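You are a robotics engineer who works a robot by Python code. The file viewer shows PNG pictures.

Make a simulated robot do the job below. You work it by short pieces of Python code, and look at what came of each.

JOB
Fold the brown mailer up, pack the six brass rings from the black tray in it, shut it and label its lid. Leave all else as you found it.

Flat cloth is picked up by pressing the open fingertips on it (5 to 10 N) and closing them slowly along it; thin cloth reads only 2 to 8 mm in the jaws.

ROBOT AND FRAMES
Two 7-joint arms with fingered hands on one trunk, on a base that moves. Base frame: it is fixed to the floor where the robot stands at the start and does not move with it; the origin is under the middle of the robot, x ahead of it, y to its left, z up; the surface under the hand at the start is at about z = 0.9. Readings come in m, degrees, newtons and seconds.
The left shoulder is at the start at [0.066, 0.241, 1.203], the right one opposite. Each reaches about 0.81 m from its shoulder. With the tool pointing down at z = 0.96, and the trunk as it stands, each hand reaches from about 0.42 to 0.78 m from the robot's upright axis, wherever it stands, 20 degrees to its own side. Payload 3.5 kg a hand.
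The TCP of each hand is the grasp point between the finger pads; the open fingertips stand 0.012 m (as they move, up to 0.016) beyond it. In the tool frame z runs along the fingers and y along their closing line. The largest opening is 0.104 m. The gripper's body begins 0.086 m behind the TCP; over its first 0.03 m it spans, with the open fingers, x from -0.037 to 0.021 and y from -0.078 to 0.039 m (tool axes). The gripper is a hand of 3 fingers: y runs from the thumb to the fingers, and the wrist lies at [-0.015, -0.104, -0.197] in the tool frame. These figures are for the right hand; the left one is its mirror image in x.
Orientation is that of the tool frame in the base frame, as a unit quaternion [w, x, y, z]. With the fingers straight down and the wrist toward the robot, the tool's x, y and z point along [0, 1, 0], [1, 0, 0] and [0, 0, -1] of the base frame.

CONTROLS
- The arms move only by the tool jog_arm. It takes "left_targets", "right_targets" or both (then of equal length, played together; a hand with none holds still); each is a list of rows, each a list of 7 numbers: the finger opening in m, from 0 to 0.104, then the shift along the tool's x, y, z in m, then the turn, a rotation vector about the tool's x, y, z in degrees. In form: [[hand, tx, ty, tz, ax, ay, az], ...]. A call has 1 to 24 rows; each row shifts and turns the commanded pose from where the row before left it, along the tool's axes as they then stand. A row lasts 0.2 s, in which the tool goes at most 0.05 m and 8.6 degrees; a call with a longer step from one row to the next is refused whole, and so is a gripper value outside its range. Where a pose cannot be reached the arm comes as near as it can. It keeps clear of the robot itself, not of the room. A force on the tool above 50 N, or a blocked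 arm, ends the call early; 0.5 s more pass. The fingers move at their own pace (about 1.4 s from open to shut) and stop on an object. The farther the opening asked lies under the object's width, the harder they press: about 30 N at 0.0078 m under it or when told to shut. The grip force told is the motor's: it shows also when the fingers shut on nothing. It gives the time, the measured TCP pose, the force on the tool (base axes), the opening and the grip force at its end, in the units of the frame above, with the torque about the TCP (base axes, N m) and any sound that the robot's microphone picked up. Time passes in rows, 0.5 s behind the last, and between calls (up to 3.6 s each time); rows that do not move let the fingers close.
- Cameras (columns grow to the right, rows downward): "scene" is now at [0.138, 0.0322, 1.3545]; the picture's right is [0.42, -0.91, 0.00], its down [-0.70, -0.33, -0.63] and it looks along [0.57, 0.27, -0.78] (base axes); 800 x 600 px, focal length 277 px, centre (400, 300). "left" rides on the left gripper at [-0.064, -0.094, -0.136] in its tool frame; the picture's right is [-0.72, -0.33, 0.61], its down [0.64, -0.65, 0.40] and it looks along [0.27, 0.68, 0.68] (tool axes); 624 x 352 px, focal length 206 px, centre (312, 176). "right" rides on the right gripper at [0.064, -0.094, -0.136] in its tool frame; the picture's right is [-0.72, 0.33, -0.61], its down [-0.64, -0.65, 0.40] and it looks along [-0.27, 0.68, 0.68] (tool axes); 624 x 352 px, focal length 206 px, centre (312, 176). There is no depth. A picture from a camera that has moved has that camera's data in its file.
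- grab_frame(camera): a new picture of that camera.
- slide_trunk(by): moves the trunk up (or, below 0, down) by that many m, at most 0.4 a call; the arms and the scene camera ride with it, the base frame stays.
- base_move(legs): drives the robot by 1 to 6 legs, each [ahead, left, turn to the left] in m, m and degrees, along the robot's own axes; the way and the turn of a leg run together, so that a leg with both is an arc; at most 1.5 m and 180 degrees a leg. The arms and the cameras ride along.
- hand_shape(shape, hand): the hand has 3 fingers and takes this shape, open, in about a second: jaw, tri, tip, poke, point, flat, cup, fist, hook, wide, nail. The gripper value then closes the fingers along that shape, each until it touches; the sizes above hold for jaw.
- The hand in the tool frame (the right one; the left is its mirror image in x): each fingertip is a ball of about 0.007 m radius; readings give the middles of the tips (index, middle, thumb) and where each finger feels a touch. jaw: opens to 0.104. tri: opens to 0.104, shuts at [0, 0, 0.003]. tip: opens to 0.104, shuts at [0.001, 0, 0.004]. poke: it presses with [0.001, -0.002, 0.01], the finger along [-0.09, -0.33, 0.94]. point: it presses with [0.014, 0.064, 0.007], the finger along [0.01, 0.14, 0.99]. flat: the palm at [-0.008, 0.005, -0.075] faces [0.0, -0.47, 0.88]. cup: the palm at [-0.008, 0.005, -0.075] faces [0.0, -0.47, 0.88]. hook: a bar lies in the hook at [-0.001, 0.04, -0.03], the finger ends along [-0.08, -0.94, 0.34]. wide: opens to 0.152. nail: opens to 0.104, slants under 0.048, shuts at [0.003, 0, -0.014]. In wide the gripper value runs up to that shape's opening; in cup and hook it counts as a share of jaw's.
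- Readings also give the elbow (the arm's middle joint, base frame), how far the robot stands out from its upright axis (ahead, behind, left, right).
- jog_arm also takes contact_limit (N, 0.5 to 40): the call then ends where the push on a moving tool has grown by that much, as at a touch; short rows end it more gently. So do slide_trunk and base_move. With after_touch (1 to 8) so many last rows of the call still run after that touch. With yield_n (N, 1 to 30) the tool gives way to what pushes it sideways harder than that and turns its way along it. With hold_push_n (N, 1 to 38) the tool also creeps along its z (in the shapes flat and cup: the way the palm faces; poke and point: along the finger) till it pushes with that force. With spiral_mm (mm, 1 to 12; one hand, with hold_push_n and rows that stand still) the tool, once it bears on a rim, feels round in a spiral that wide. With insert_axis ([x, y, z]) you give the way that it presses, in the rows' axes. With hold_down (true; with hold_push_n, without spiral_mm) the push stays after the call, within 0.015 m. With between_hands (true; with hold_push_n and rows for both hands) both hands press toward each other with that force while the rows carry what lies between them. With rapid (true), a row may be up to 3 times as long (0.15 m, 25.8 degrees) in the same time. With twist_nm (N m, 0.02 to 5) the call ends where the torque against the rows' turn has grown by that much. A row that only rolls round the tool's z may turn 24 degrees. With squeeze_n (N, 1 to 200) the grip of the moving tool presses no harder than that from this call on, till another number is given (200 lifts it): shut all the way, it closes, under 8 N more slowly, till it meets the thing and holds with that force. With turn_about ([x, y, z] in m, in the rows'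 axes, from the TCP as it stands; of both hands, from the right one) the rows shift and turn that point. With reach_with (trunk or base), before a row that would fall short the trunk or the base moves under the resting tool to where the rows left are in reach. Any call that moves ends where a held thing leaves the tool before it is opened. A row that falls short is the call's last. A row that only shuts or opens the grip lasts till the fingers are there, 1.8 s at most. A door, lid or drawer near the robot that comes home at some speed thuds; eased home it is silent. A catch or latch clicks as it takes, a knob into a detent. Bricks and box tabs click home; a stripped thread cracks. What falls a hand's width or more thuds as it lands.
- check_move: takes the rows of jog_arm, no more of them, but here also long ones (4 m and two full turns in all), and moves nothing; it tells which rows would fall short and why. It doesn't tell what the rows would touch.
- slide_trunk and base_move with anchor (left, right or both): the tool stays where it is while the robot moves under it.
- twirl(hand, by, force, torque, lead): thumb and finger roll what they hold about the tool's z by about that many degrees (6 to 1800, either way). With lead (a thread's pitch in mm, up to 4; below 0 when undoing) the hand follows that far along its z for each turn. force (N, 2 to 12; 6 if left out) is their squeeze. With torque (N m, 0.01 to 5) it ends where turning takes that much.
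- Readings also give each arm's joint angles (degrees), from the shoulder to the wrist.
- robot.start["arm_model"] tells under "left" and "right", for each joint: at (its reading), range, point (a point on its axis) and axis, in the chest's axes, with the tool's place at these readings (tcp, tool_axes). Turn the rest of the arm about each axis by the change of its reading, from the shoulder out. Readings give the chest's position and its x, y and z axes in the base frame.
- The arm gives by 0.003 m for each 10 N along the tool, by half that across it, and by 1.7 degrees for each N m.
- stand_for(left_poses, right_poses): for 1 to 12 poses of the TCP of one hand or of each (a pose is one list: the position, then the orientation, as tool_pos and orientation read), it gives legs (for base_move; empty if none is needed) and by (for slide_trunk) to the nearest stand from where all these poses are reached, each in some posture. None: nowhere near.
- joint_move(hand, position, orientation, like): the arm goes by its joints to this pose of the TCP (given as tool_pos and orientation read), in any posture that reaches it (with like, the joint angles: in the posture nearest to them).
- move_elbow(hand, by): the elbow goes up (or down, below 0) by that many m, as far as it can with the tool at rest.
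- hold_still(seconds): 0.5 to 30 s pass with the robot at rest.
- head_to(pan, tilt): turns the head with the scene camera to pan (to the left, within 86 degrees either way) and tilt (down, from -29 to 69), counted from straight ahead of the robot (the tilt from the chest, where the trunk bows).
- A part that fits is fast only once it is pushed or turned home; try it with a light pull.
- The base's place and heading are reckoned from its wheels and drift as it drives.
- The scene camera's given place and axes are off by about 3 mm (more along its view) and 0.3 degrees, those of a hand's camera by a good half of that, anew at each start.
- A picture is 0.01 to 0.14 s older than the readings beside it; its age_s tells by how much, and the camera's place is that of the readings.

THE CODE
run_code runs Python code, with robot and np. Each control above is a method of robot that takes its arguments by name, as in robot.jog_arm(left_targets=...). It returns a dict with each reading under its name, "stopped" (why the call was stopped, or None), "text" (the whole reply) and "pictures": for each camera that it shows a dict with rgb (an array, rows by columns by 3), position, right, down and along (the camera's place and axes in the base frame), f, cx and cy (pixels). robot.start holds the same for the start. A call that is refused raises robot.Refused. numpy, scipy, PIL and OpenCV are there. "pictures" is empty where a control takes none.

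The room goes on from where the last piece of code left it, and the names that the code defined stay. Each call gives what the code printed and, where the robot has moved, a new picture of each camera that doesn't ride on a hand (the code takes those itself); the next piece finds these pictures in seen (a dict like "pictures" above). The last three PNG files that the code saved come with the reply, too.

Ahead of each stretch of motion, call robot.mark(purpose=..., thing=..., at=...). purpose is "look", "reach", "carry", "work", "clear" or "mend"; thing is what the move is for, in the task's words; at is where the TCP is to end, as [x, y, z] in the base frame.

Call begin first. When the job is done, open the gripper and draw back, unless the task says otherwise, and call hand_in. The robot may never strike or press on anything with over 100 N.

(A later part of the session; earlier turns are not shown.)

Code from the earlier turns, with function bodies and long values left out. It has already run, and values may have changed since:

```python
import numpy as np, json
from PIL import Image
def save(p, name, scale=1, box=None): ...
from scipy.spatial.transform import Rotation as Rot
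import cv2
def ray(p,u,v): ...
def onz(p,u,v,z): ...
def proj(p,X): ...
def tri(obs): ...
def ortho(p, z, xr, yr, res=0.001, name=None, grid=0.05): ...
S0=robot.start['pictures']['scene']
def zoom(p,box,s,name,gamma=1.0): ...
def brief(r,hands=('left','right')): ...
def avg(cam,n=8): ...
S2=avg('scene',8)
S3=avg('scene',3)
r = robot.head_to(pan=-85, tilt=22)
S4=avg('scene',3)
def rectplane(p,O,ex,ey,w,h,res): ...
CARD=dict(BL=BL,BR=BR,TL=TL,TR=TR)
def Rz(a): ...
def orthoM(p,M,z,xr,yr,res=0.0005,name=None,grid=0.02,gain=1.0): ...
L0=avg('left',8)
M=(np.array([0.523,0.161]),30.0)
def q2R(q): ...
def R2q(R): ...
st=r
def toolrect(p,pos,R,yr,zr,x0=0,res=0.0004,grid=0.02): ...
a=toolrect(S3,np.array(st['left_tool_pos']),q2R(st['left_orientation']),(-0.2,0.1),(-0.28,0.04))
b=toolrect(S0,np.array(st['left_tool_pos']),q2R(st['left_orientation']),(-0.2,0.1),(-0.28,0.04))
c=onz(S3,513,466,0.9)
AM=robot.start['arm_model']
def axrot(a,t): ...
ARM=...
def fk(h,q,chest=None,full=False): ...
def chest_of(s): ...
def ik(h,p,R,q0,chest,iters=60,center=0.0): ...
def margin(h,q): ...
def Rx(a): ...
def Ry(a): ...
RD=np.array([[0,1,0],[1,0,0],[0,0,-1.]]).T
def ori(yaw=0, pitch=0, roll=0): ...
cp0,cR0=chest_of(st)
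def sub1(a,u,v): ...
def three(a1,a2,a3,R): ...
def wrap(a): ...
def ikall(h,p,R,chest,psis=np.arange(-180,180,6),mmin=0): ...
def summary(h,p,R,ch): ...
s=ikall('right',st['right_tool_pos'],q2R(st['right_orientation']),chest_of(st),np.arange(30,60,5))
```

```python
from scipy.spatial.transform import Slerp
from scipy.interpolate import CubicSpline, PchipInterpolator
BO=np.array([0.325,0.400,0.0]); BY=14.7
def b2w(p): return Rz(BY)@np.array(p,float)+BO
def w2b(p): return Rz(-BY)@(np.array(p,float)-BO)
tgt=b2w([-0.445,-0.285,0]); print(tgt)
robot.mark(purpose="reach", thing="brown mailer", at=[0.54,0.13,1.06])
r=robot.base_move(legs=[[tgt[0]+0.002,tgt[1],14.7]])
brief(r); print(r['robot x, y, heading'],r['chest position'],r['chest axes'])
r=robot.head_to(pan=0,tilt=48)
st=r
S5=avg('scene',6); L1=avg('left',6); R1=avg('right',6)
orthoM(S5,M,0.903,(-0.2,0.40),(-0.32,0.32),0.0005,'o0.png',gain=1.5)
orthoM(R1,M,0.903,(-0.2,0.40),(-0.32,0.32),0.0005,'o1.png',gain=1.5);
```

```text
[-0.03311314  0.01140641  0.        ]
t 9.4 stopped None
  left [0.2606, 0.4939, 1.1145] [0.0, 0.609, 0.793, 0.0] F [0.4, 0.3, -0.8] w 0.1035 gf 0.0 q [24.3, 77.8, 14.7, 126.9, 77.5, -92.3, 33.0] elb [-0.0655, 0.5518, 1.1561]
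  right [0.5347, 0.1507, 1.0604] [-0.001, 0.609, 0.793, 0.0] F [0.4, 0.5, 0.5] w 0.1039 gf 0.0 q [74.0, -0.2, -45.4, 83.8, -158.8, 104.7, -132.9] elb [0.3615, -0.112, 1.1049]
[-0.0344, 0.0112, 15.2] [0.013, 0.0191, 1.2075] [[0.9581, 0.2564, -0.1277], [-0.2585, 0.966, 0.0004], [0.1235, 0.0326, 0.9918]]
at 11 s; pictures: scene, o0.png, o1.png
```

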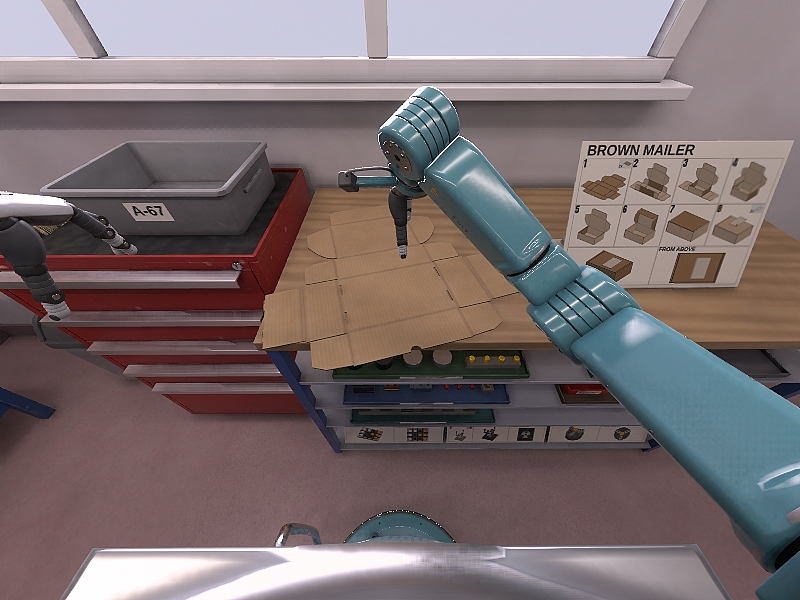

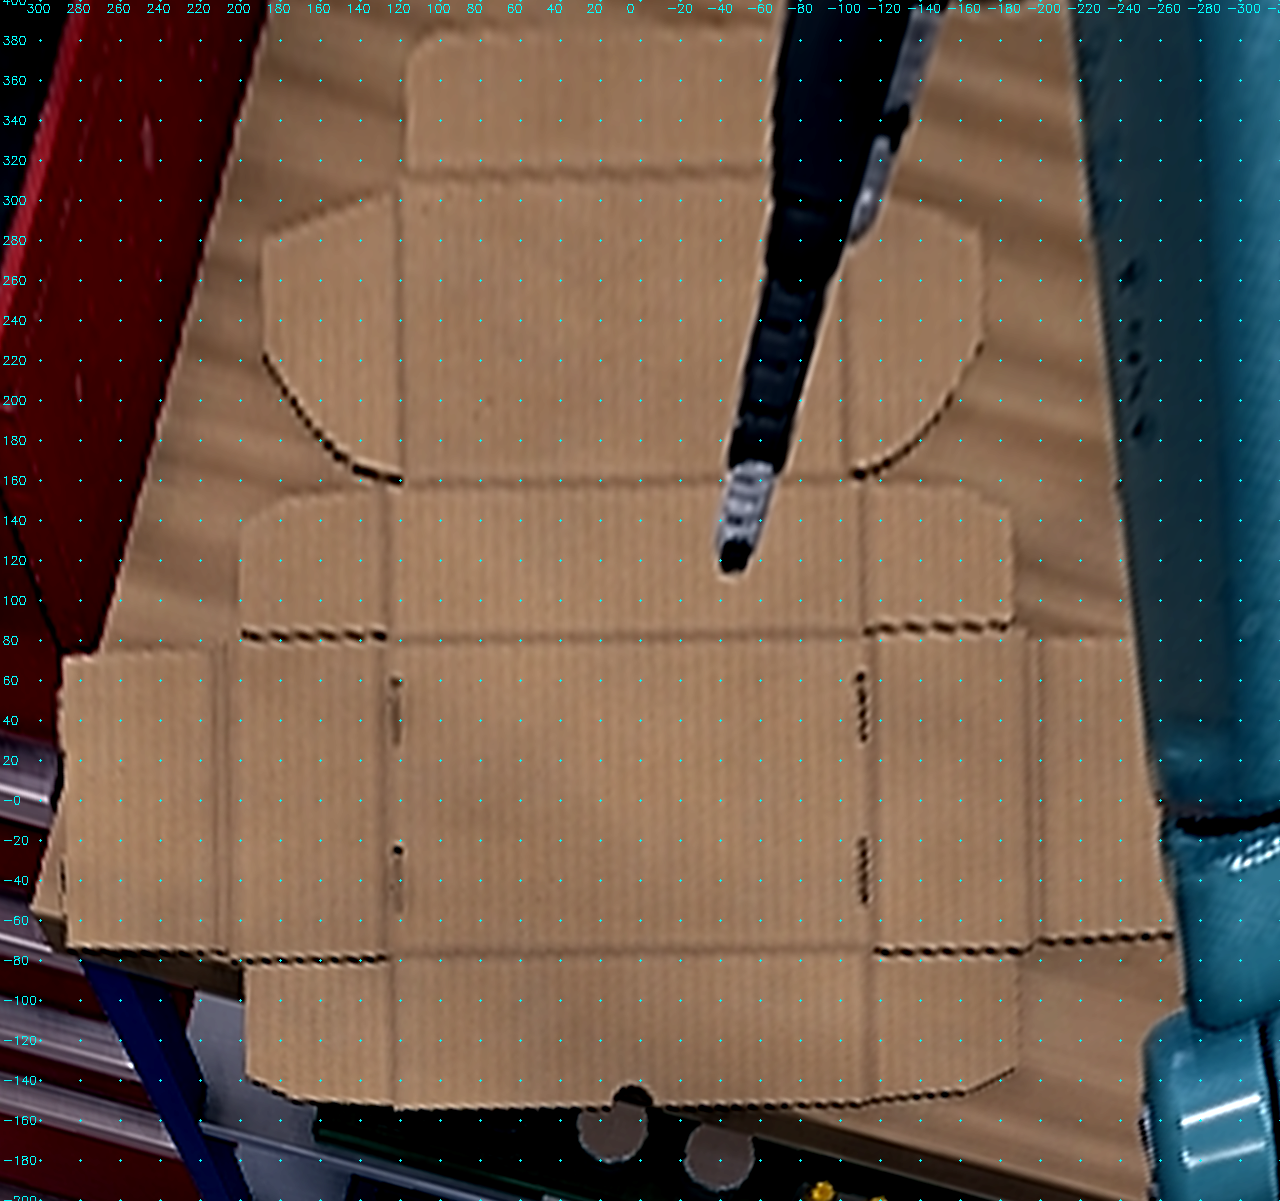

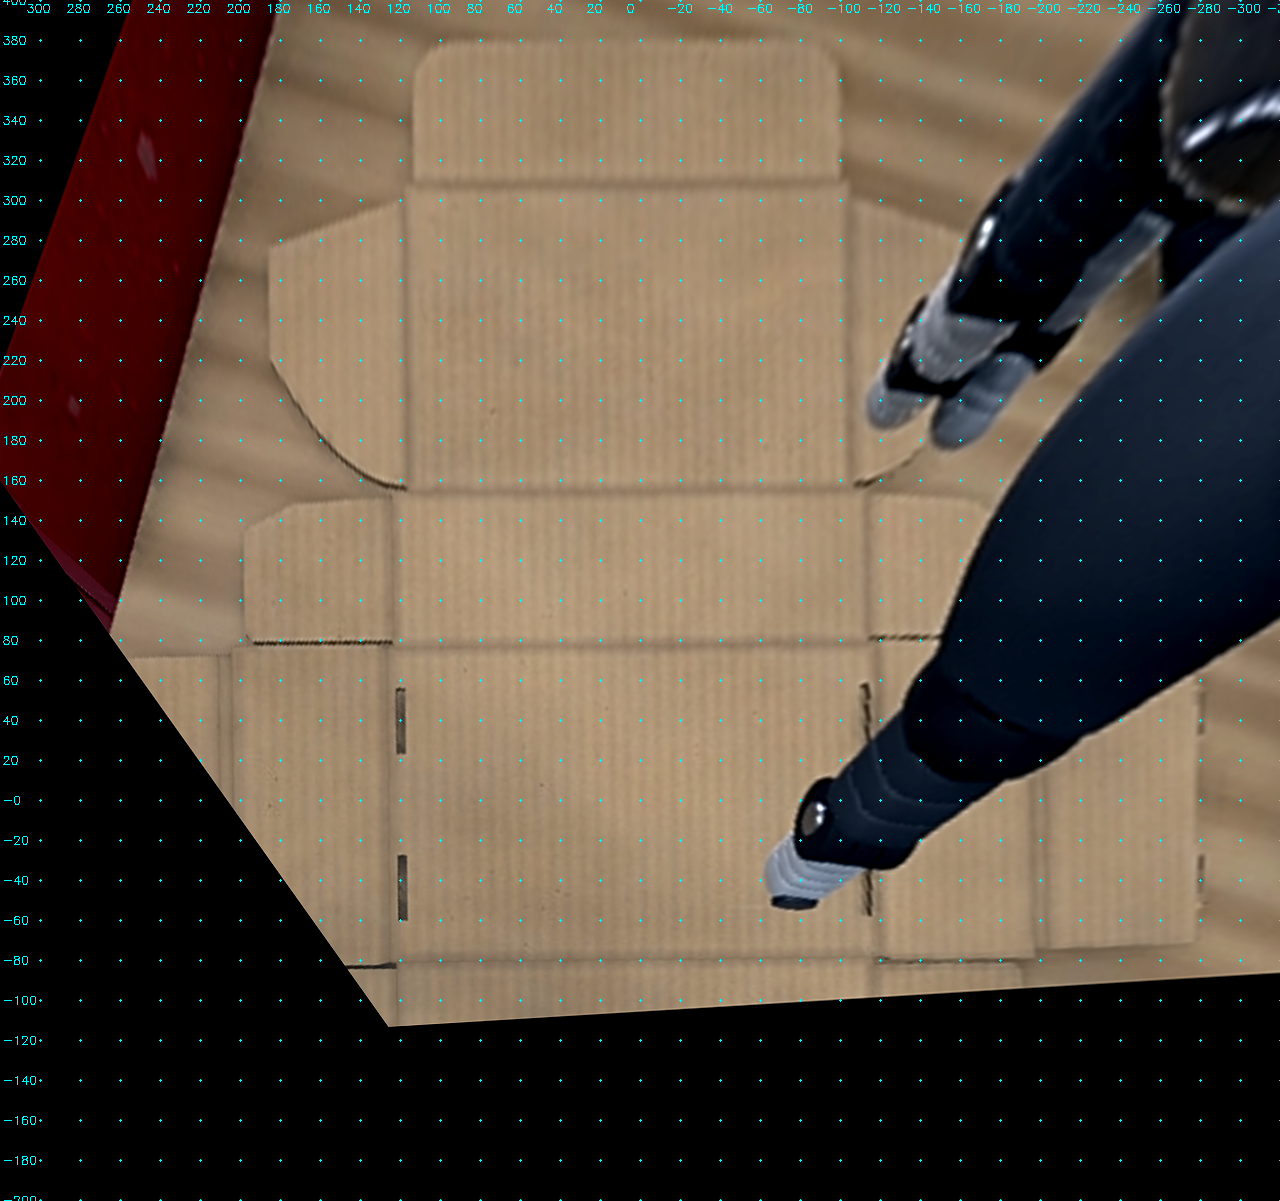

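```python
def T(R=None,t=None):
    A=np.eye(4)
    if R is not None: A[:3,:3]=R
    if t is not None: A[:3,3]=t
    return A
# each panel: local x = away from its hinge, z = inner face normal
EAR=lambda s:[(0,s*0.003),(0.074,s*0.003),(0.074,s*0.058),(0.050,s*0.072),(0,s*0.075)]
WING=lambda s:[(0,s*0.002),(0.014,s*0.005),(0.034,s*0.018),(0.054,s*0.04),(0.069,s*0.066),(0.069,s*0.122),(0,s*0.146)]
def RECT(l,w,w2=None): w2=w2 or w; return [(0,-w),(l,-w2),(l,w2),(0,w)]
PAN={'base':(None,None,[(-0.078,-0.1215),(0.078,-0.1215),(0.078,0.1215),(-0.078,0.1215)]),
 'front':('base',T(Rz(180),[-0.078,0,0]),RECT(0.076,0.1185)),
 'back':('base',T(None,[0.078,0,0]),RECT(0.077,0.1185)),
 'eFR':('front',T(Rz(90),[0,0.1185,0]),EAR(-1)),'eFL':('front',T(Rz(-90),[0,-0.1185,0]),EAR(1)),
 'eBL':('back',T(Rz(90),[0,0.1185,0]),EAR(-1)),'eBR':('back',T(Rz(-90),[0,-0.1185,0]),EAR(1)),
 'lid':('back',T(None,[0.077,0,0]),RECT(0.153,0.110)),
 'wL':('lid',T(Rz(90),[0,0.110,0]),WING(-1)),'wR':('lid',T(Rz(-90),[0,-0.110,0]),WING(1)),
 'tuck':('lid',T(None,[0.153,0,0]),[(0,-0.106),(0.052,-0.106),(0.066,-0.1),(0.072,-0.086),(0.072,0.086),(0.066,0.1),(0.052,0.106),(0,0.106)]),
 'oL':('base',T(Rz(90),[0,0.1215,0]),RECT(0.078,0.080)),'lL':('oL',T(None,[0.078,0,0]),RECT(0.007,0.076)),'iL':('lL',T(None,[0.007,0,0]),RECT(0.075,0.076,0.073)),
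 'oR':('base',T(Rz(-90),[0,-0.1215,0]),RECT(0.078,0.080)),'lR':('oR',T(None,[0.078,0,0]),RECT(0.007,0.076)),'iR':('lR',T(None,[0.007,0,0]),RECT(0.075,0.076,0.073))}
ZT=0.900
def boxT(b): return T(Rz(b['yaw'])@Ry(-b.get('tilt',0))@Rx(b.get('roll',0)),[b['x'],b['y'],b.get('z',ZT+0.0015)])
def frames(b):
    F={'base':boxT(b)}
    for n,(par,H,_) in PAN.items():
        if par: F[n]=F[par]@H@T(Ry(-b.get(n,0)))
    return F
def polys(b):
    F=frames(b); return {n:(np.c_[np.array(PAN[n][2]),np.zeros(len(PAN[n][2])),np.ones(len(PAN[n][2]))]@F[n].T)[:,:3] for n in PAN}
def onpanel(b,n,x,y,z=0): return (frames(b)[n]@[x,y,z,1])[:3]
def m2w(b,p): return Rz(b['yaw'])@np.array(p,float)+[b['x'],b['y'],ZT]
def w2m(b,p): return Rz(-b['yaw'])@(np.array(p,float)-[b['x'],b['y'],ZT])
def overlay(p,b,name,box=None,s=3,only=None,pts=(),gamma=0.85,draw=True):
    H,W=p['rgb'].shape[:2]; box=box or (0,0,W,H)
    a=(p['rgb'][box[1]:box[3],box[0]:box[2]].astype(np.float32)/255)**gamma
    a=(np.clip(cv2.resize(a,None,fx=s,fy=s,interpolation=cv2.INTER_CUBIC),0,1)*255).astype(np.uint8)
    f=lambda X:(proj(p,X)-box[:2])*s-0.5
    if draw and b is not None:
        for n,P in polys(b).items():
            if only and n not in only: continue
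            for i in range(len(P)):
                A,B=P[i],P[(i+1)%len(P)]; L=max(2,int(np.linalg.norm(B-A)/0.004))
                for t in np.linspace(0,1,L):
                    X=A+t*(B-A)
                    if (X-p['position'])@p['along']>0.02:
                        u=f(X)
                        if abs(u).max()<1e4: cv2.circle(a,(int(round(u[0])),int(round(u[1]))),1,(0,255,0),-1)
    for X in pts:
        u=f(X); cv2.drawMarker(a,(int(u[0]),int(u[1])),(255,0,0),cv2.MARKER_CROSS,10,1)
    if name: Image.fromarray(a).save(name)
    return a
# hand model: spheres in tool frame (right hand), tips given
def capsph(a,b,r1,r2,n): return [np.r_[np.array(a)+(np.array(b)-np.array(a))*t,r1+(r2-r1)*t] for t in np.linspace(0,1,n)]
def jawtips(w):
    f=w/0.104; return np.array([[0.006,0.007+0.052*f,0.004],[-0.011,0.007+0.052*f,0.004],[0,-0.008-0.052*f,0.003]])
def handsph(h,tips):
    tips=np.array(tips,float); S=[];N=[]
    def add(n,l): S.extend(l); N.extend([n]*len(l))
    for k,x in ((0,0.010),(1,-0.011)):
        K=np.array([x,0.030,-0.072]); t=tips[k]; d=np.linalg.norm(t-K); bul=np.sqrt(max(0.085**2-d*d,0))/2*0.7
        u=(t-K)/d; nn=np.array([0,u[2],-u[1]]); P=K+(t-K)*0.5+nn*bul
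        add('fing',capsph(K,P,0.011,0.009,5)+capsph(P,t,0.009,0.007,6))
    K=np.array([0.004,-0.028,-0.072]); t=tips[2]; d=np.linalg.norm(t-K); u=(t-K)/d; nn=-np.array([0,u[2],-u[1]]); P=K+(t-K)*0.55+nn*np.sqrt(max(0.082**2-d*d,0))/2*0.6
    add('thumb',capsph(K,P,0.021,0.011,5)+capsph(P,t,0.011,0.007,5))
    for x in (-0.012,0.007): add('palm',capsph([x,0.026,-0.078],[x-0.005,-0.045,-0.112],0.015,0.021,6))
    add('flange',capsph([-0.015,-0.068,-0.143],[-0.015,-0.085,-0.17],0.039,0.039,3))
    add('wrist',[np.array([-0.015,-0.104,-0.197,0.056])])
    add('cam',capsph([0.02,-0.08,-0.145],[0.068,-0.102,-0.144],0.012,0.023,4))
    S=np.array(S)
    if h=='left': S[:,0]*=-1
    return S,np.array(N)
def worldsph(h,p,R,tips):
    S,N=handsph(h,tips); return np.c_[S[:,:3]@R.T+p,S[:,3]],N
def dist_panel(Pw,Fm,poly):
    L=(Pw-Fm[:3,3])@Fm[:3,:3]; poly=np.array(poly); A=poly; B=np.roll(poly,-1,0); E=B-A
    D=L[:,None,:2]-A[None]; t=np.clip((D*E).sum(-1)/(E*E).sum(-1),0,1); d2=np.linalg.norm(D-t[...,None]*E,axis=-1).min(1)
    cr=E[None,:,0]*D[...,1]-E[None,:,1]*D[...,0]; ins=(cr>=0).all(1)|(cr<=0).all(1); d2[ins]=0
    return np.hypot(d2,L[:,2])-0.0012
def boxdist(P,lo,hi):
    d=np.maximum(np.maximum(np.array(lo)-P,P-np.array(hi)),0); out=np.linalg.norm(d,axis=1)
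    ins=np.minimum(P-np.array(lo),np.array(hi)-P).min(1); return np.where(out>0,out,-ins)
def envdist(Pw):
    Pb=(Pw-BO)@Rz(BY); o={}
    o['bench']=boxdist(Pb,[0,-1.4,0.865],[0.64,0,ZT]); o['shelves']=boxdist(Pb,[0.01,-1.4,0],[0.64,0,0.79])
    o['chest']=boxdist(Pb,[0.13,0.02,0],[0.65,0.8,0.99]); o['tote']=boxdist(Pb,[0.25,0.09,0],[0.62,0.62,1.14])
    o['disp']=boxdist(Pb,[0.39,-0.60,0.9],[0.56,-0.41,1.0]); o['wall']=np.minimum(0.64-Pb[:,0],boxdist(Pb,[0.55,-1.1,1.2],[0.7,2,1.3]))
    ex=CARD['BR']-CARD['BL']; ex/=np.linalg.norm(ex); ey=CARD['TL']-CARD['BL']; ey-=ex*(ex@ey); ey/=np.linalg.norm(ey)
    o['card']=dist_panel(Pw,T(np.array([ex,ey,np.cross(ex,ey)]).T,CARD['BL']),[(0,0),(0.42,0),(0.42,0.303),(0,0.303)])
    return o
def clear(h,p,R,tips,b,thr=0.012,other=None,q=None,chest=None):
    S,N=worldsph(h,p,R,tips)
    if q is not None:
        pts=fk(h,q,chest,True)[2]; e=np.array(capsph(pts[5],pts[3],0.045,0.055,7)[1:]+capsph(pts[3],pts[1],0.055,0.06,6)[1:]); S=np.vstack([S,e]); N=np.r_[N,['arm']*len(e)]
    D=envdist(S[:,:3])
    if b is not None:
        F=frames(b)
        for n in PAN: D[n]=dist_panel(S[:,:3],F[n],PAN[n][2])
    if other is not None:
        D['other']=(np.linalg.norm(S[:,None,:3]-other[None,:,:3],axis=-1)-other[None,:,3]).min(1)
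    out=[]
    for n,d in D.items():
        d=d-S[:,3]
        for part in dict.fromkeys(N):
            m=d[N==part].min()
            if m<(thr if n in PAN or n=='bench' else max(thr,0.025)): out.append(f'{part}-{n}:{m*1000:.0f}')
    return out
# ---- motion
CMD={}; GR={}
def sync(s,hands=('left','right')):
    for h in hands: CMD[h]=(np.array(s[h+'_tool_pos']),q2R(s[h+'_orientation']))
sync(st); GR={'left':0.104,'right':0.104}
def ang(Ra,Rb): return np.degrees(np.linalg.norm(Rot.from_matrix(Ra.T@Rb).as_rotvec()))
def plan(h,wps,v=0.035,w=7.0,n=None,smooth=True,ease=True,start=None,g0=None):
    # wps: list of (p,R,grip or None); returns dense list of (p,R,g)
    P=[(start or CMD[h])[0]]+[np.array(x[0],float) for x in wps]; Rs=[(start or CMD[h])[1]]
    for x in wps: Rs.append(x[1] if x[1] is not None else Rs[-1])
    G=[GR[h] if g0 is None else g0]
    for x in wps: G.append(x[2] if len(x)>2 and x[2] is not None else G[-1])
    d=np.array([max(np.linalg.norm(P[i+1]-P[i])/v,ang(Rs[i],Rs[i+1])/w,1e-3) for i in range(len(wps))]); s=np.r_[0,np.cumsum(d)]
    fp=PchipInterpolator(s,np.array(P)) if smooth and len(P)>2 else (lambda t:np.array([np.interp(t,s,np.array(P)[:,k]) for k in range(3)]).T)
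    fr=Slerp(s,Rot.from_matrix(np.array(Rs)))
    N=n or max(1,int(np.ceil(s[-1]+(1.0 if ease and s[-1]>2 else 0))))
    while True:
        wt=np.ones(N)
        if ease and N>3: wt[0]=0.55; wt[-1]=0.45
        t=np.cumsum(wt)/wt.sum()*s[-1]; t[-1]=s[-1]; t=np.minimum(t,s[-1])
        out=list(zip(fp(t),fr(t).as_matrix(),np.interp(t,s,G)))
        pr=[(P[0],Rs[0])]+out
        if all(np.linalg.norm(b[0]-a[0])<0.0495 and ang(a[1],b[1])<8.5 for a,b in zip(pr,pr[1:])) or n: return out
        N+=1
def rows_of(h,path,start=None):
    p,R=start or CMD[h]; rows=[]
    for pp,RR,g in path:
        rows.append([float(np.clip(g,0,0.152))]+list(map(float,R.T@(pp-p)))+list(map(float,np.degrees(Rot.from_matrix(R.T@RR).as_rotvec())))); p,R=pp,RR
    return rows
def go(left=None,right=None,quiet=False,**kw):
    global st
    paths={h:list(x) for h,x in (('left',left),('right',right)) if x is not None}
    N=max(len(x) for x in paths.values())
    for h in paths: paths[h]+=[paths[h][-1]]*(N-len(paths[h]))
    nch=int(np.ceil(N/24)); sz=int(np.ceil(N/nch))
    for k in range(0,N,sz):
        a={h+'_targets':rows_of(h,x[k:k+sz]) for h,x in paths.items()}
        r=robot.jog_arm(**a,**kw); st=r
        short=any('out of reach' in key for key in r)
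        for h,x in paths.items():
            e=x[k:k+sz][-1]; CMD[h]=(np.array(e[0]),e[1]); GR[h]=float(e[2])
        if r['stopped'] or short or 'hold_push_n' in kw or 'yield_n' in kw:
            sync(r,paths.keys())
            if r['stopped'] or short: break
    if not quiet:
        brief(r,tuple(paths))
        for h in paths: print('   err mm',h,np.round((np.array(r[h+'_tool_pos'])-CMD[h][0])*1000,1),round(ang(q2R(r[h+'_orientation']),CMD[h][1]),1))
    return r
def track(h,path,q0=None,chest=None):
    # predicted joints along a path: nearest posture, preferring room to the limits
    chest=chest or chest_of(st); q=np.array(q0 if q0 is not None else st[h+'_joint angles'],float); out=[]
    for x in path:
        s=ikall(h,x[0],x[1],chest,np.arange(-30,150,3),2)
        if not s: out.append(None); continue
        q=min(s,key=lambda y:np.linalg.norm(y[1]-q)+3*max(0,20-y[2]))[1]; out.append(q)
    return out
def report(h,path,bs,tips=None,other=None,every=1,thr=0.012,q0=None):
    qs=track(h,path,q0); prev=None
    for i,(x,q) in enumerate(zip(path,qs)):
        b=bs[i] if isinstance(bs,list) else bs
        if i%every==0 or i==len(path)-1 or q is None:
            print(i,None if q is None else (np.round(q).astype(int).tolist(),int(margin(h,q))),clear(h,x[0],x[1],jawtips(x[2]) if tips is None else tips,b,thr,other,q,chest_of(st)))
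    return qs
def check(h,path):
    for k in range(0,min(len(path),24),24):
        r=robot.check_move(**{h+'_targets':rows_of(h,path[:24])}); print('check',h,r['text'][:400])
c=m2w(dict(x=M[0][0],y=M[0][1],yaw=30),[-0.001,0.003,0])
B=dict(x=c[0],y=c[1],yaw=30.4)
overlay(R1,B,'o0.png',s=2); overlay(S5,B,'o1.png',(240,190,560,390),4);
```

```text
at 11 s; pictures: o0.png, o1.png
```

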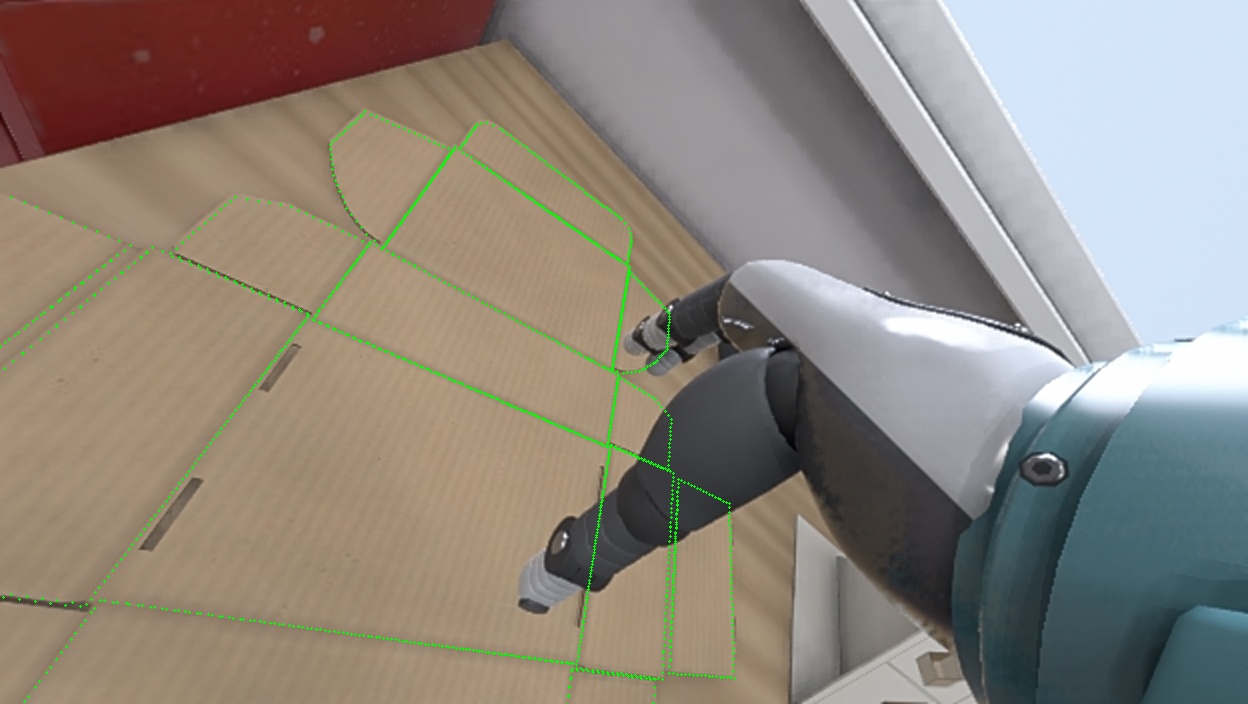

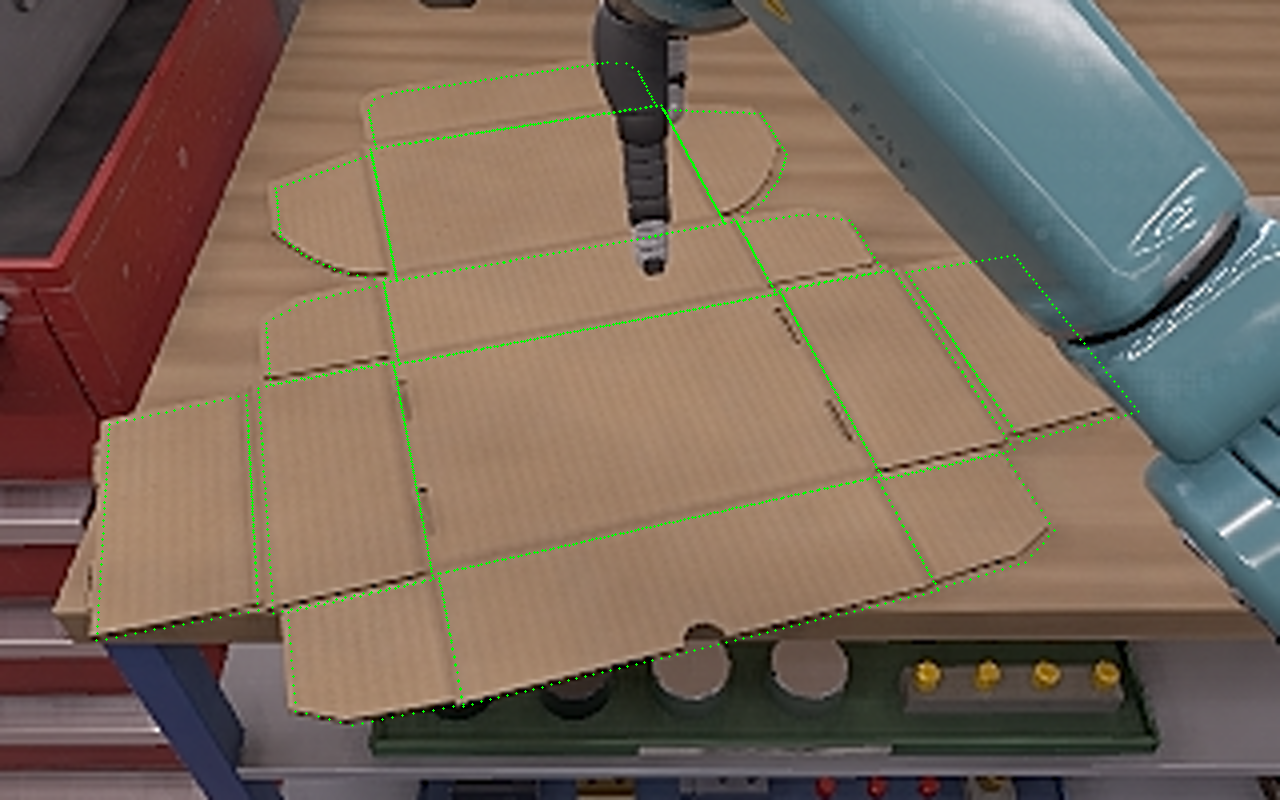

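```python
print(onz(S5,253.2,343,0.9),onz(S5,530,342.3,0.9),onz(R1,254.5,20.5,0.9))
BO=np.array([0.322,0.402,0]); BY=15.1
ch=chest_of(st)
Rh=ori(B['yaw']+50); ph=m2w(B,[0.02,-0.04,0.075])
print(summary('right',ph,Rh,ch))
sol=[x for x in ikall('right',ph,Rh,ch,[80],3) if x[1][5]<0][0][1]; print(sol)
q0=np.array(st['right_joint angles'])
for t in np.linspace(0,1,9):
    q=q0+(sol-q0)*t; p,R=fk('right',q,ch); print(np.round(p,3),np.round(R[:,2],2),clear('right',p,R,jawtips(0.104),B,q=q,chest=ch))
def tip2tcp(h,pt,R,tip):
    tip=np.array(tip,float).copy()
    if h=='left': tip[0]*=-1
    return np.array(pt)-R@tip
Rf=ori(B['yaw']-40,30); FT=[-0.002,0.059,0.004]
def frontpt(th,r=0.058,Y=0.07): return onpanel(dict(B,front=th),'front',r,-Y,-0.0085)
pre=m2w(B,[-0.185,0.085,-0.012])
wps=[(tip2tcp('left',m2w(B,[-0.23,0.16,0.05]),Rf,FT),ori(B['yaw']-38,27),0.104),(tip2tcp('left',pre,Rf,FT),Rf,0.104),(tip2tcp('left',m2w(B,[-0.138,0.07,-0.026]),Rf,FT),Rf,0.104)]
pa=plan('left',wps); qs=report('left',pa,B); check('left',pa)
arc=[(tip2tcp('left',frontpt(t),Rf,FT),Rf,0.104) for t in range(-10,121,10)]
report('left',arc,[dict(B,front=max(t,0)) for t in range(-10,121,10)],q0=qs[-1],other=worldsph('right',m2w(B,[0.02,-0.04,0.014]),Rh,jawtips(0.02))[0]);
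```

```text
[0.32471732 0.40020928 0.9       ] [ 0.46573944 -0.12291476  0.9       ] [0.93546313 0.55830466 0.9       ]
 | q6+ psi -6..144 best 120 m27 [ 109   14 -119   64  -46   39  145] | q6- psi -12..138 best 90 m41 [ 93  18 -89  64 101 -53 -25]
[ 87.9935988   17.55710828 -78.91457669  63.80511712  92.51852838
 -58.93333875 -23.91751962]
[0.534 0.151 1.059] [-0.  0. -1.] []
[0.459 0.244 1.066] [-0.38  0.38 -0.85] []
[0.391 0.297 1.134] [-0.72  0.61 -0.34] []
[0.394 0.312 1.233] [-0.66  0.68  0.34] []
[0.481 0.302 1.296] [-0.11  0.63  0.77] []
[0.602 0.272 1.27 ] [0.6  0.5  0.63] []
[0.677 0.229 1.163] [ 0.95  0.31 -0.01] []
[0.657 0.181 1.039] [ 0.69  0.12 -0.71] []
[0.558 0.139 0.975] [ 0.  0. -1.] []
0 ([18, 74, 22, 133, 76, -95, 35], 10) []
1 None []
2 None []
3 None []
4 None []
5 None []
6 None []
7 None []
8 None []
9 None []
10 None []
11 None []
12 None []
13 ([-24, 16, -32, 139, -19, -38, 16], 5) []
14 ([-17, 16, -32, 134, -16, -39, 16], 10) ['fing-front:-1']
15 ([-14, 16, -31, 131, -14, -40, 16], 12) ['fing-bench:11', 'fing-front:-8', 'fing-eFL:11']
check left left hand would fall short: row 3, 4, 5, 6, 7, 8, 9, 10, 11, 12 (row 3: joint 4 at its end (1 is at the shoulder); short by 0.042 m and 3.0 degrees; another posture of the arm reaches the last pose; with reach_with the robot looks for a place from which the rows are in reach)
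left fingertips at the last pose, as now bent (base frame): [[0.363, 0.146, 0.874], [0.367, 0.163, 0.874], [0.264, 0.169, 0
0 ([-13, 15, -31, 133, -12, -42, 14], 11) ['fing-bench:7', 'fing-front:-8']
1 ([-13, 16, -31, 135, -12, -44, 14], 9) ['fing-bench:9', 'fing-front:-7']
2 ([-12, 15, -31, 137, -12, -46, 14], 7) ['fing-bench:10', 'fing-front:-7']
3 ([-11, 15, -31, 138, -11, -49, 13], 5) ['fing-front:-8']
4 ([-10, 14, -31, 140, -10, -51, 12], 4) ['fing-front:-7']
5 ([-9, 14, -30, 140, -8, -53, 11], 3) ['fing-front:-9']
6 ([-7, 13, -29, 141, -6, -56, 9], 2) ['fing-front:-8']
7 ([-6, 12, -28, 141, -4, -58, 8], 2) ['fing-front:-5']
8 ([-4, 11, -27, 141, -2, -59, 6], 3) ['fing-front:-5']
9 ([-2, 10, -25, 140, 0, -60, 5], 3) ['fing-front:-5']
10 ([-1, 9, -24, 139, 2, -61, 4], 4) ['fing-front:-5']
11 ([1, 8, -23, 138, 3, -61, 3], 6) ['fing-front:-5']
12 ([2, 8, -21, 136, 5, -61, 1], 7) ['fing-front:-5']
13 ([3, 7, -20, 134, 6, -60, 0], 9) ['fing-front:-5']
at 11 s; pictures: scene
```

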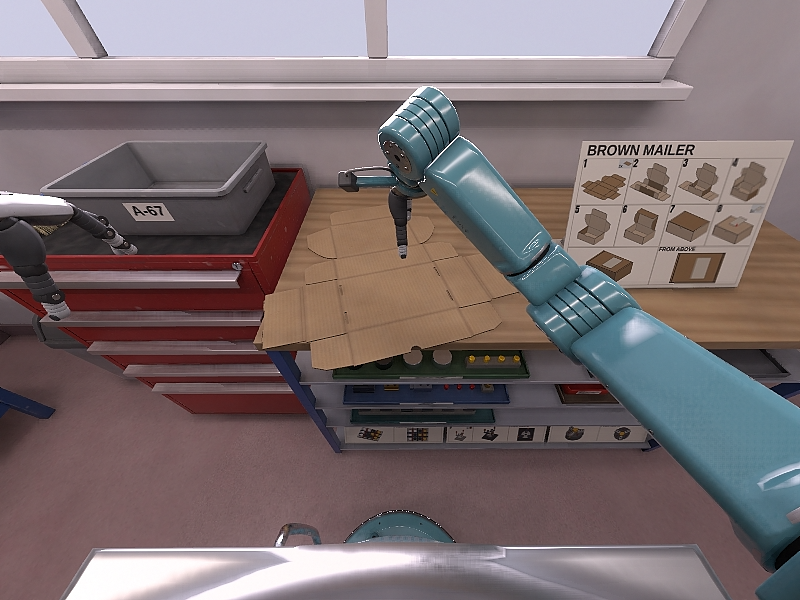

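```python
BO=np.array([0.323,0.401,0]); BY=15.0
st_real=st
st=dict(st_real); st['chest position']=list(np.array(st_real['chest position'])+[0,0,0.10])
for h in CMD: CMD[h]=(CMD[h][0]+[0,0,0.1],CMD[h][1])
Rf=ori(B['yaw']-48,30)
pre=m2w(B,[-0.180,0.10,-0.012])
wps=[(tip2tcp('left',m2w(B,[-0.20,0.18,0.06]),Rf,FT),ori(B['yaw']-46,22),0.104),(tip2tcp('left',pre,Rf,FT),Rf,0.104),(tip2tcp('left',m2w(B,[-0.140,0.07,-0.034]),Rf,FT),Rf,0.104)]
pa=plan('left',wps); qs=report('left',pa,B,every=2)
Rh=ori(B['yaw']+28)
def frontpt(th,r=0.060,Y=0.07): return onpanel(dict(B,front=th),'front',r,-Y,-0.0085)
arc=[(tip2tcp('left',frontpt(t),Rf,FT),Rf,0.104) for t in range(-20,121,10)]
report('left',arc,[dict(B,front=max(t,0)) for t in range(-20,121,10)],q0=qs[-1],other=worldsph('right',m2w(B,[0.03,-0.04,0.014]),Rh,jawtips(0.02))[0],every=2)
pr=plan('right',[(m2w(B,[0.03,-0.04,0.014]),Rh,0.02)]); report('right',pr,dict(B,front=125),every=2)
st=st_real; sync(st)
```

```text
0 ([17, 73, 22, 132, 75, -94, 33], 12) []
2 None []
3 None []
4 None []
5 None []
6 None []
7 None []
8 None []
9 None []
10 None []
12 ([-34, 24, -17, 134, 13, -26, -7], 10) []
14 ([-23, 19, -24, 118, 13, -16, -11], 25) []
16 ([-13, 16, -26, 109, 14, -16, -10], 35) ['fing-front:-7', 'fing-eFL:4']
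0 ([-13, 16, -25, 110, 17, -18, -13], 34) ['fing-bench:4', 'fing-front:-7', 'fing-eFL:5']
2 ([-14, 17, -26, 115, 12, -22, -7], 29) ['fing-bench:10', 'fing-front:-7']
4 ([-14, 17, -26, 119, 10, -26, -5], 24) ['fing-front:-7']
6 ([-13, 17, -24, 122, 12, -30, -6], 21) ['fing-front:-8']
8 ([-11, 16, -23, 124, 15, -34, -8], 20) ['fing-front:-7']
10 ([-8, 15, -21, 123, 18, -37, -11], 20) ['fing-front:-6']
12 ([-5, 14, -19, 121, 22, -39, -14], 22) ['fing-front:-6']
14 ([-2, 13, -17, 117, 26, -39, -17], 26) ['fing-front:-5']
0 ([80, 7, -58, 84, -145, 96, -125], 18) []
2 ([76, 12, -63, 84, -142, 82, -134], 22) []
4 ([70, 14, -65, 79, -139, 69, -147], 25) []
6 ([80, 16, -90, 69, -120, 45, -154], 17) []
8 ([51, -2, -28, 57, 30, -62, -21], 20) ['fing-bench:3', 'thumb-bench:4', 'fing-base:0', 'thumb-base:1']
at 11 s; pictures: none, as the robot has not moved
```

```python
robot.mark(purpose="reach", thing="brown mailer", at=list(CMD['right'][0]))
r=robot.slide_trunk(by=0.10, anchor='both'); st=r; brief(r); print(r['chest position'],r['chest axes'],r['robot x, y, heading']); sync(st)
Rf=ori(B['yaw']-48,30)
wps=[(tip2tcp('left',m2w(B,[-0.17,0.32,0.07]),ori(B['yaw']-40,18),FT),ori(B['yaw']-40,18),0.104),(tip2tcp('left',m2w(B,[-0.19,0.15,-0.015]),Rf,FT),Rf,0.104),(tip2tcp('left',m2w(B,[-0.175,0.095,-0.04]),Rf,FT),Rf,0.104)]
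pa=plan('left',wps); qs=report('left',pa,B,every=2); check('left',pa)
Rh=ori(B['yaw']+15)
pr=plan('right',[(m2w(B,[0.03,-0.04,0.035]),Rh,0.02)],n=len(pa)); report('right',pr,dict(B,front=125),every=3); check('right',pr)
```

```text
t 13.6 stopped None
  left [0.2602, 0.4935, 1.1124] [0.0, 0.609, 0.793, 0.0] F [-1.2, 0.4, 0.5] w 0.1035 gf 0.1 q [7.3, 65.5, 12.7, 126.8, 60.1, -85.1, 28.3] elb [-0.091, 0.528, 1.189]
  right [0.5331, 0.1507, 1.0586] [-0.001, 0.609, 0.793, 0.0] F [-0.2, 0.1, -0.1] w 0.1039 gf 0.0 q [62.1, 1.4, -50.5, 76.5, -162.6, 89.7, -131.9] elb [0.324, -0.1256, 1.1621]
[-0.0117, 0.014, 1.3055] [[0.9641, 0.2584, -0.0611], [-0.2589, 0.9659, 0.0], [0.059, 0.0158, 0.9981]] [-0.0346, 0.0112, 15.2]
0 ([-1, 59, 21, 131, 58, -86, 24], 12) []
2 ([-25, 43, 35, 141, 55, -75, 8], 2) []
3 None []
4 None []
5 None []
6 ([-48, 29, 24, 141, 57, -41, -25], 3) []
8 ([-46, 25, 11, 136, 53, -32, -34], 8) []
10 ([-39, 19, -2, 128, 50, -26, -42], 16) []
12 ([-30, 16, -13, 117, 47, -18, -45], 26) []
14 ([-24, 9, -17, 109, 42, -19, -46], 32) []
check left every row is in reach
left fingertips at the last pose, as now bent (base frame): [[0.318, 0.149, 0.862], [0.324, 0.165, 0.862], [0.223, 0.186, 0.805]]
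0 ([75, 9, -72, 77, -144, 81, -118], 20) []
3 ([73, 10, -73, 75, -143, 74, -125], 21) []
6 ([71, 11, -73, 71, -141, 66, -134], 23) []
9 ([69, 11, -74, 66, -138, 59, -143], 26) []
12 ([70, 11, -80, 59, -129, 49, -153], 19) []
14 ([73, 10, -89, 55, -120, 42, -156], 15) []
check right every row is in reach
right fingertips at the last pose, as now bent (base frame): [[0.604, 0.189, 0.933], [0.617, 0.177, 0.932], [0.526, 0.101, 0.934]]
at 14 s; pictures: scene
```

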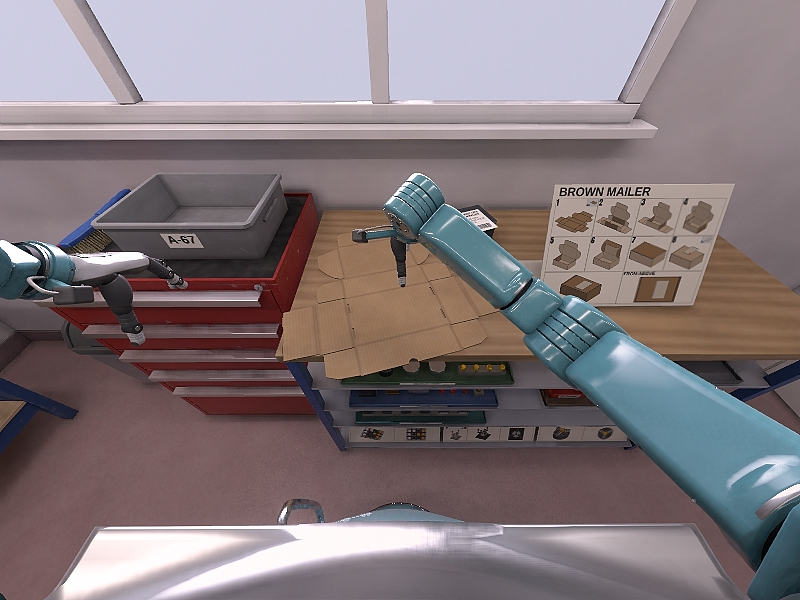

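```python
wps=[(tip2tcp('left',m2w(B,[-0.15,0.33,0.06]),ori(B['yaw']-40,14),FT),ori(B['yaw']-40,14),0.104),(tip2tcp('left',m2w(B,[-0.185,0.16,-0.015]),Rf,FT),Rf,0.104),(tip2tcp('left',m2w(B,[-0.175,0.095,-0.04]),Rf,FT),Rf,0.104)]
pa=plan('left',wps); qs=track('left',pa); print([None if q is None else int(margin('left',q)) for q in qs])
print([clear('left',x[0],x[1],jawtips(0.104),B) for x in pa])
pr=plan('right',[(m2w(B,[0.03,-0.04,0.032]),Rh,0.02)],n=len(pa))
robot.mark(purpose="reach", thing="brown mailer", at=list(pa[-1][0]))
r=go(pa,pr)
if not r['stopped']:
    robot.mark(purpose="work", thing="brown mailer", at=list(m2w(B,[0.03,-0.04,0.012])))
    r=go(right=plan('right',[(m2w(B,[0.03,-0.04,0.004]),Rh,0.02)],v=0.005,ease=False),contact_limit=4)
    print(r['text'])
```

```text
[13, 8, 5, 4, 3, 4, 6, 8, 10, 14, 18, 23, 27, 32, 29]
[[], [], [], [], [], [], [], [], [], [], [], [], [], [], []]
t 17.0 stopped None
  left [0.2694, 0.1698, 0.8357] [0.209, 0.779, 0.572, 0.151] F [-0.4, 0.5, -0.5] w 0.1035 gf 0.0 q [-24.3, 8.3, -15.9, 109.8, 42.9, -19.8, -47.1] elb [-0.1741, 0.255, 1.0271]
  right [0.5675, 0.1436, 0.9331] [0.0, 0.38, 0.925, -0.001] F [0.0, -0.2, -0.5] w 0.019 gf 0.0 q [67.3, 9.1, -75.3, 54.6, -127.9, 47.5, -161.7] elb [0.3387, -0.1607, 1.1766]
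   left joints allow a turn about the tool's z of : [290.0, -10.0]
   right joints allow a turn about the tool's z of : [70.0, 0.0]
   err mm left [-1.  -0.8  1.7] 0.3
   err mm right [ 0.7 -0.2  1.1] 0.1
t 18.7 stopped stopped in row 6 (right hand): the force on the tool changed by as much as was asked; the commanded pose now lies on the row's line, as far along as the tool got
  right [0.5675, 0.1445, 0.9149] [0.0, 0.38, 0.925, -0.001] F [0.1, 0.8, 0.3] w 0.0201 gf 0.0 q [66.2, 7.7, -76.0, 51.0, -127.4, 44.7, -163.1] elb [0.3349, -0.1547, 1.1701]
   right_touch : [[0.0104, 0.0179, 0.0121], None, None]
   right joints allow a turn about the tool's z of : [60.0, 0.0]
   stopped in row 6 (right hand) : the force on the tool changed by as much as was asked; the commanded pose now lies on the row's line, as far along as the tool got
   err mm right [0. 0. 0.] 0.0
time_s: 18.7
left_tool_pos: [0.2694, 0.1697, 0.8356]
left_orientation: [0.209, 0.779, 0.572, 0.151]
left_wrist_force: [0.5, 0.6, 0.0]
left_torque: [0.02, -0.01, 0.0]
left_gripper_width: 0.1035
left_finger_force: 0.0
left_shape: jaw
left_fingertips: [[-0.0053, 0.0582, 0.0034], [0.0112, 0.0591, 0.0046], [0.0001, -0.0582, 0.0025]]
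left_joint angles: [-24.2, 8.3, -15.9, 109.8, 42.9, -19.8, -47.1]
left_elbow: [-0.1741, 0.2565, 1.0268]
right_tool_pos: [0.5675, 0.1445, 0.9149]
right_orientation: [0.0, 0.38, 0.925, -0.001]
right_wrist_force: [0.1, 0.8, 0.3]
right_torque: [0.02, 0.01, 0.01]
right_gripper_width: 0.0201
right_finger_force: 0.0
right_shape: jaw
right_fingertips: [[0.0054, 0.0169, 0.0039], [-0.0111, 0.0175, 0.0036], [-0.0003, -0.0179, 0.0025]]
right_touch: [[0.0104, 0.0179, 0.0121], -, -]
right_joint angles: [66.2, 7.7, -76.0, 51.0, -127.4, 44.7, -163.1]
right_elbow: [0.3349, -0.1547, 1.1701]
right joints allow a turn about the tool's z of: [60.0, 0.0]
trunk travel left (down, up): [-0.4, 0.354]
robot x, y, heading: [-0.0346, 0.0113, 15.2]
stands out: [0.673, 0.24, 0.334, 0.327]
chest position: [-0.0118, 0.014, 1.305]
chest axes: [[0.9641, 0.2584, -0.0612], [-0.2589, 0.9659, 0.0], [0.0591, 0.0159, 0.9981]]
head pan, tilt: [-0.1, 48.1]
stopped in row 6 (right hand): the force on the tool changed by as much as was asked; the commanded pose now lies on the row's line, as far along as the tool got
at 19 s; pictures: scene
```

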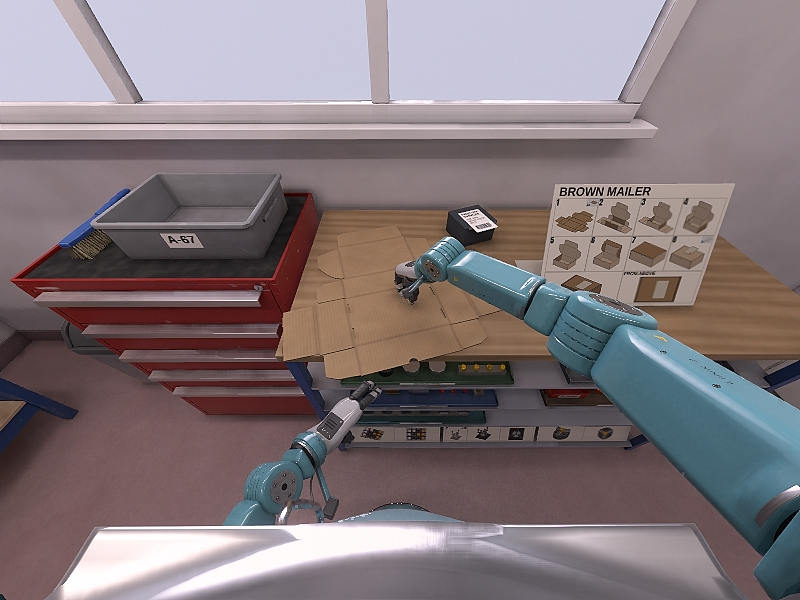

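```python
def still(h,n=2): return [(CMD[h][0],CMD[h][1],GR[h])]*n
GR['right']=0.02
r=go(right=still('right',4),hold_push_n=12,hold_down=True)
print(r['right_fingertips'])
arcw=[(tip2tcp('left',m2w(B,[-0.145,0.07,-0.032]),Rf,FT),Rf,0.104)]+[(tip2tcp('left',frontpt(t,0.058),Rf,FT),Rf,0.104) for t in range(-10,111,10)]
pa=plan('left',arcw,v=0.014); print(len(pa))
robot.mark(purpose="work", thing="brown mailer", at=list(pa[-1][0]))
r=go(pa+[pa[-1]]*3); print(r['text'])
S=avg('scene',3); L=avg('left',3); Rr=avg('right',3)
overlay(S,dict(B,front=112),'o0.png',(270,210,530,400),5)
overlay(L,dict(B,front=112),'o1.png',s=2); overlay(Rr,dict(B,front=112),'o2.png',s=2);
```

```text
t 19.8 stopped None
  right [0.5684, 0.1428, 0.9142] [-0.001, 0.38, 0.925, 0.0] F [-0.6, -1.4, 12.2] w 0.0215 gf 0.1 q [66.3, 7.3, -75.9, 49.8, -126.8, 44.2, -164.0] elb [0.3364, -0.1552, 1.1714]
   left_mean force : [0.23, 0.12, 0.15]
   right_mean force : [-0.59, -0.72, 9.66]
   right_still pressing with : 12
   right_touch : [[0.0102, 0.0168, 0.0125], None, [0.0036, -0.0216, 0.0117]]
   right joints allow a turn about the tool's z of : [60.0, 0.0]
   err mm right [0. 0. 0.] 0.0
[[0.0073, 0.0162, 0.0046], [-0.0111, 0.0175, 0.0036], [-0.0003, -0.0179, 0.0025]]
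14
t 23.7 stopped None
  left [0.3775, 0.2028, 0.9373] [0.211, 0.78, 0.569, 0.154] F [-3.5, -2.2, 2.1] w 0.104 gf 0.0 q [-1.2, 15.6, -20.4, 115.0, 24.0, -38.0, -11.2] elb [-0.0675, 0.323, 1.0098]
   left_mean force : [-2.6, -1.41, 0.72]
   left_touch : [None, [0.0146, 0.0673, 0.0037], None]
   right_mean force : [0.66, -0.1, 11.04]
   right_still pressing with : 12
   right_touch : [[0.0111, 0.0172, 0.0119], [-0.0066, 0.0151, 0.0115], [0.0028, -0.0191, 0.0115]]
   left joints allow a turn about the tool's z of : [290.0, -20.0]
   err mm left [ 0.6 -1.3  4.4] 0.3
time_s: 23.7
left_tool_pos: [0.3775, 0.2028, 0.9373]
left_orientation: [0.211, 0.78, 0.569, 0.154]
left_wrist_force: [-3.5, -2.2, 2.1]
left_mean force: [-2.6, -1.41, 0.72]
left_torque: [0.02, -0.22, -0.13]
left_gripper_width: 0.104
left_finger_force: 0.0
left_shape: jaw
left_fingertips: [[-0.0053, 0.0582, 0.0034], [0.01, 0.0602, 0.0048], [-0.0005, -0.0593, 0.0017]]
left_touch: [-, [0.0146, 0.0673, 0.0037], -]
left_joint angles: [-1.2, 15.6, -20.4, 115.0, 24.0, -38.0, -11.2]
left_elbow: [-0.0675, 0.323, 1.0098]
right_tool_pos: [0.5682, 0.1432, 0.9141]
right_orientation: [0.0, 0.38, 0.925, 0.001]
right_wrist_force: [1.2, -0.4, 11.6]
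right_mean force: [0.66, -0.1, 11.04]
right_still pressing with: 12
right_torque: [-0.06, 0.11, 0.04]
right_gripper_width: 0.0208
right_finger_force: 0.1
right_shape: jaw
right_fingertips: [[0.0056, 0.0164, 0.0045], [-0.0122, 0.017, 0.0042], [-0.0003, -0.0167, 0.0014]]
right_touch: [[0.0111, 0.0172, 0.0119], [-0.0066, 0.0151, 0.0115], [0.0028, -0.0191, 0.0115]]
right_joint angles: [66.2, 7.4, -76.0, 49.9, -126.9, 43.9, -163.9]
right_elbow: [0.3356, -0.1555, 1.1729]
left joints allow a turn about the tool's z of: [290.0, -20.0]
trunk travel left (down, up): [-0.4, 0.354]
robot x, y, heading: [-0.0346, 0.0112, 15.2]
stands out: [0.674, 0.24, 0.376, 0.325]
chest position: [-0.0131, 0.0126, 1.3065]
chest axes: [[0.9642, 0.2584, -0.06], [-0.2589, 0.9659, 0.0001], [0.0579, 0.0154, 0.9982]]
head pan, tilt: [-0.1, 48.1]
at 24 s; pictures: scene, o0.png, o1.png, o2.png
```

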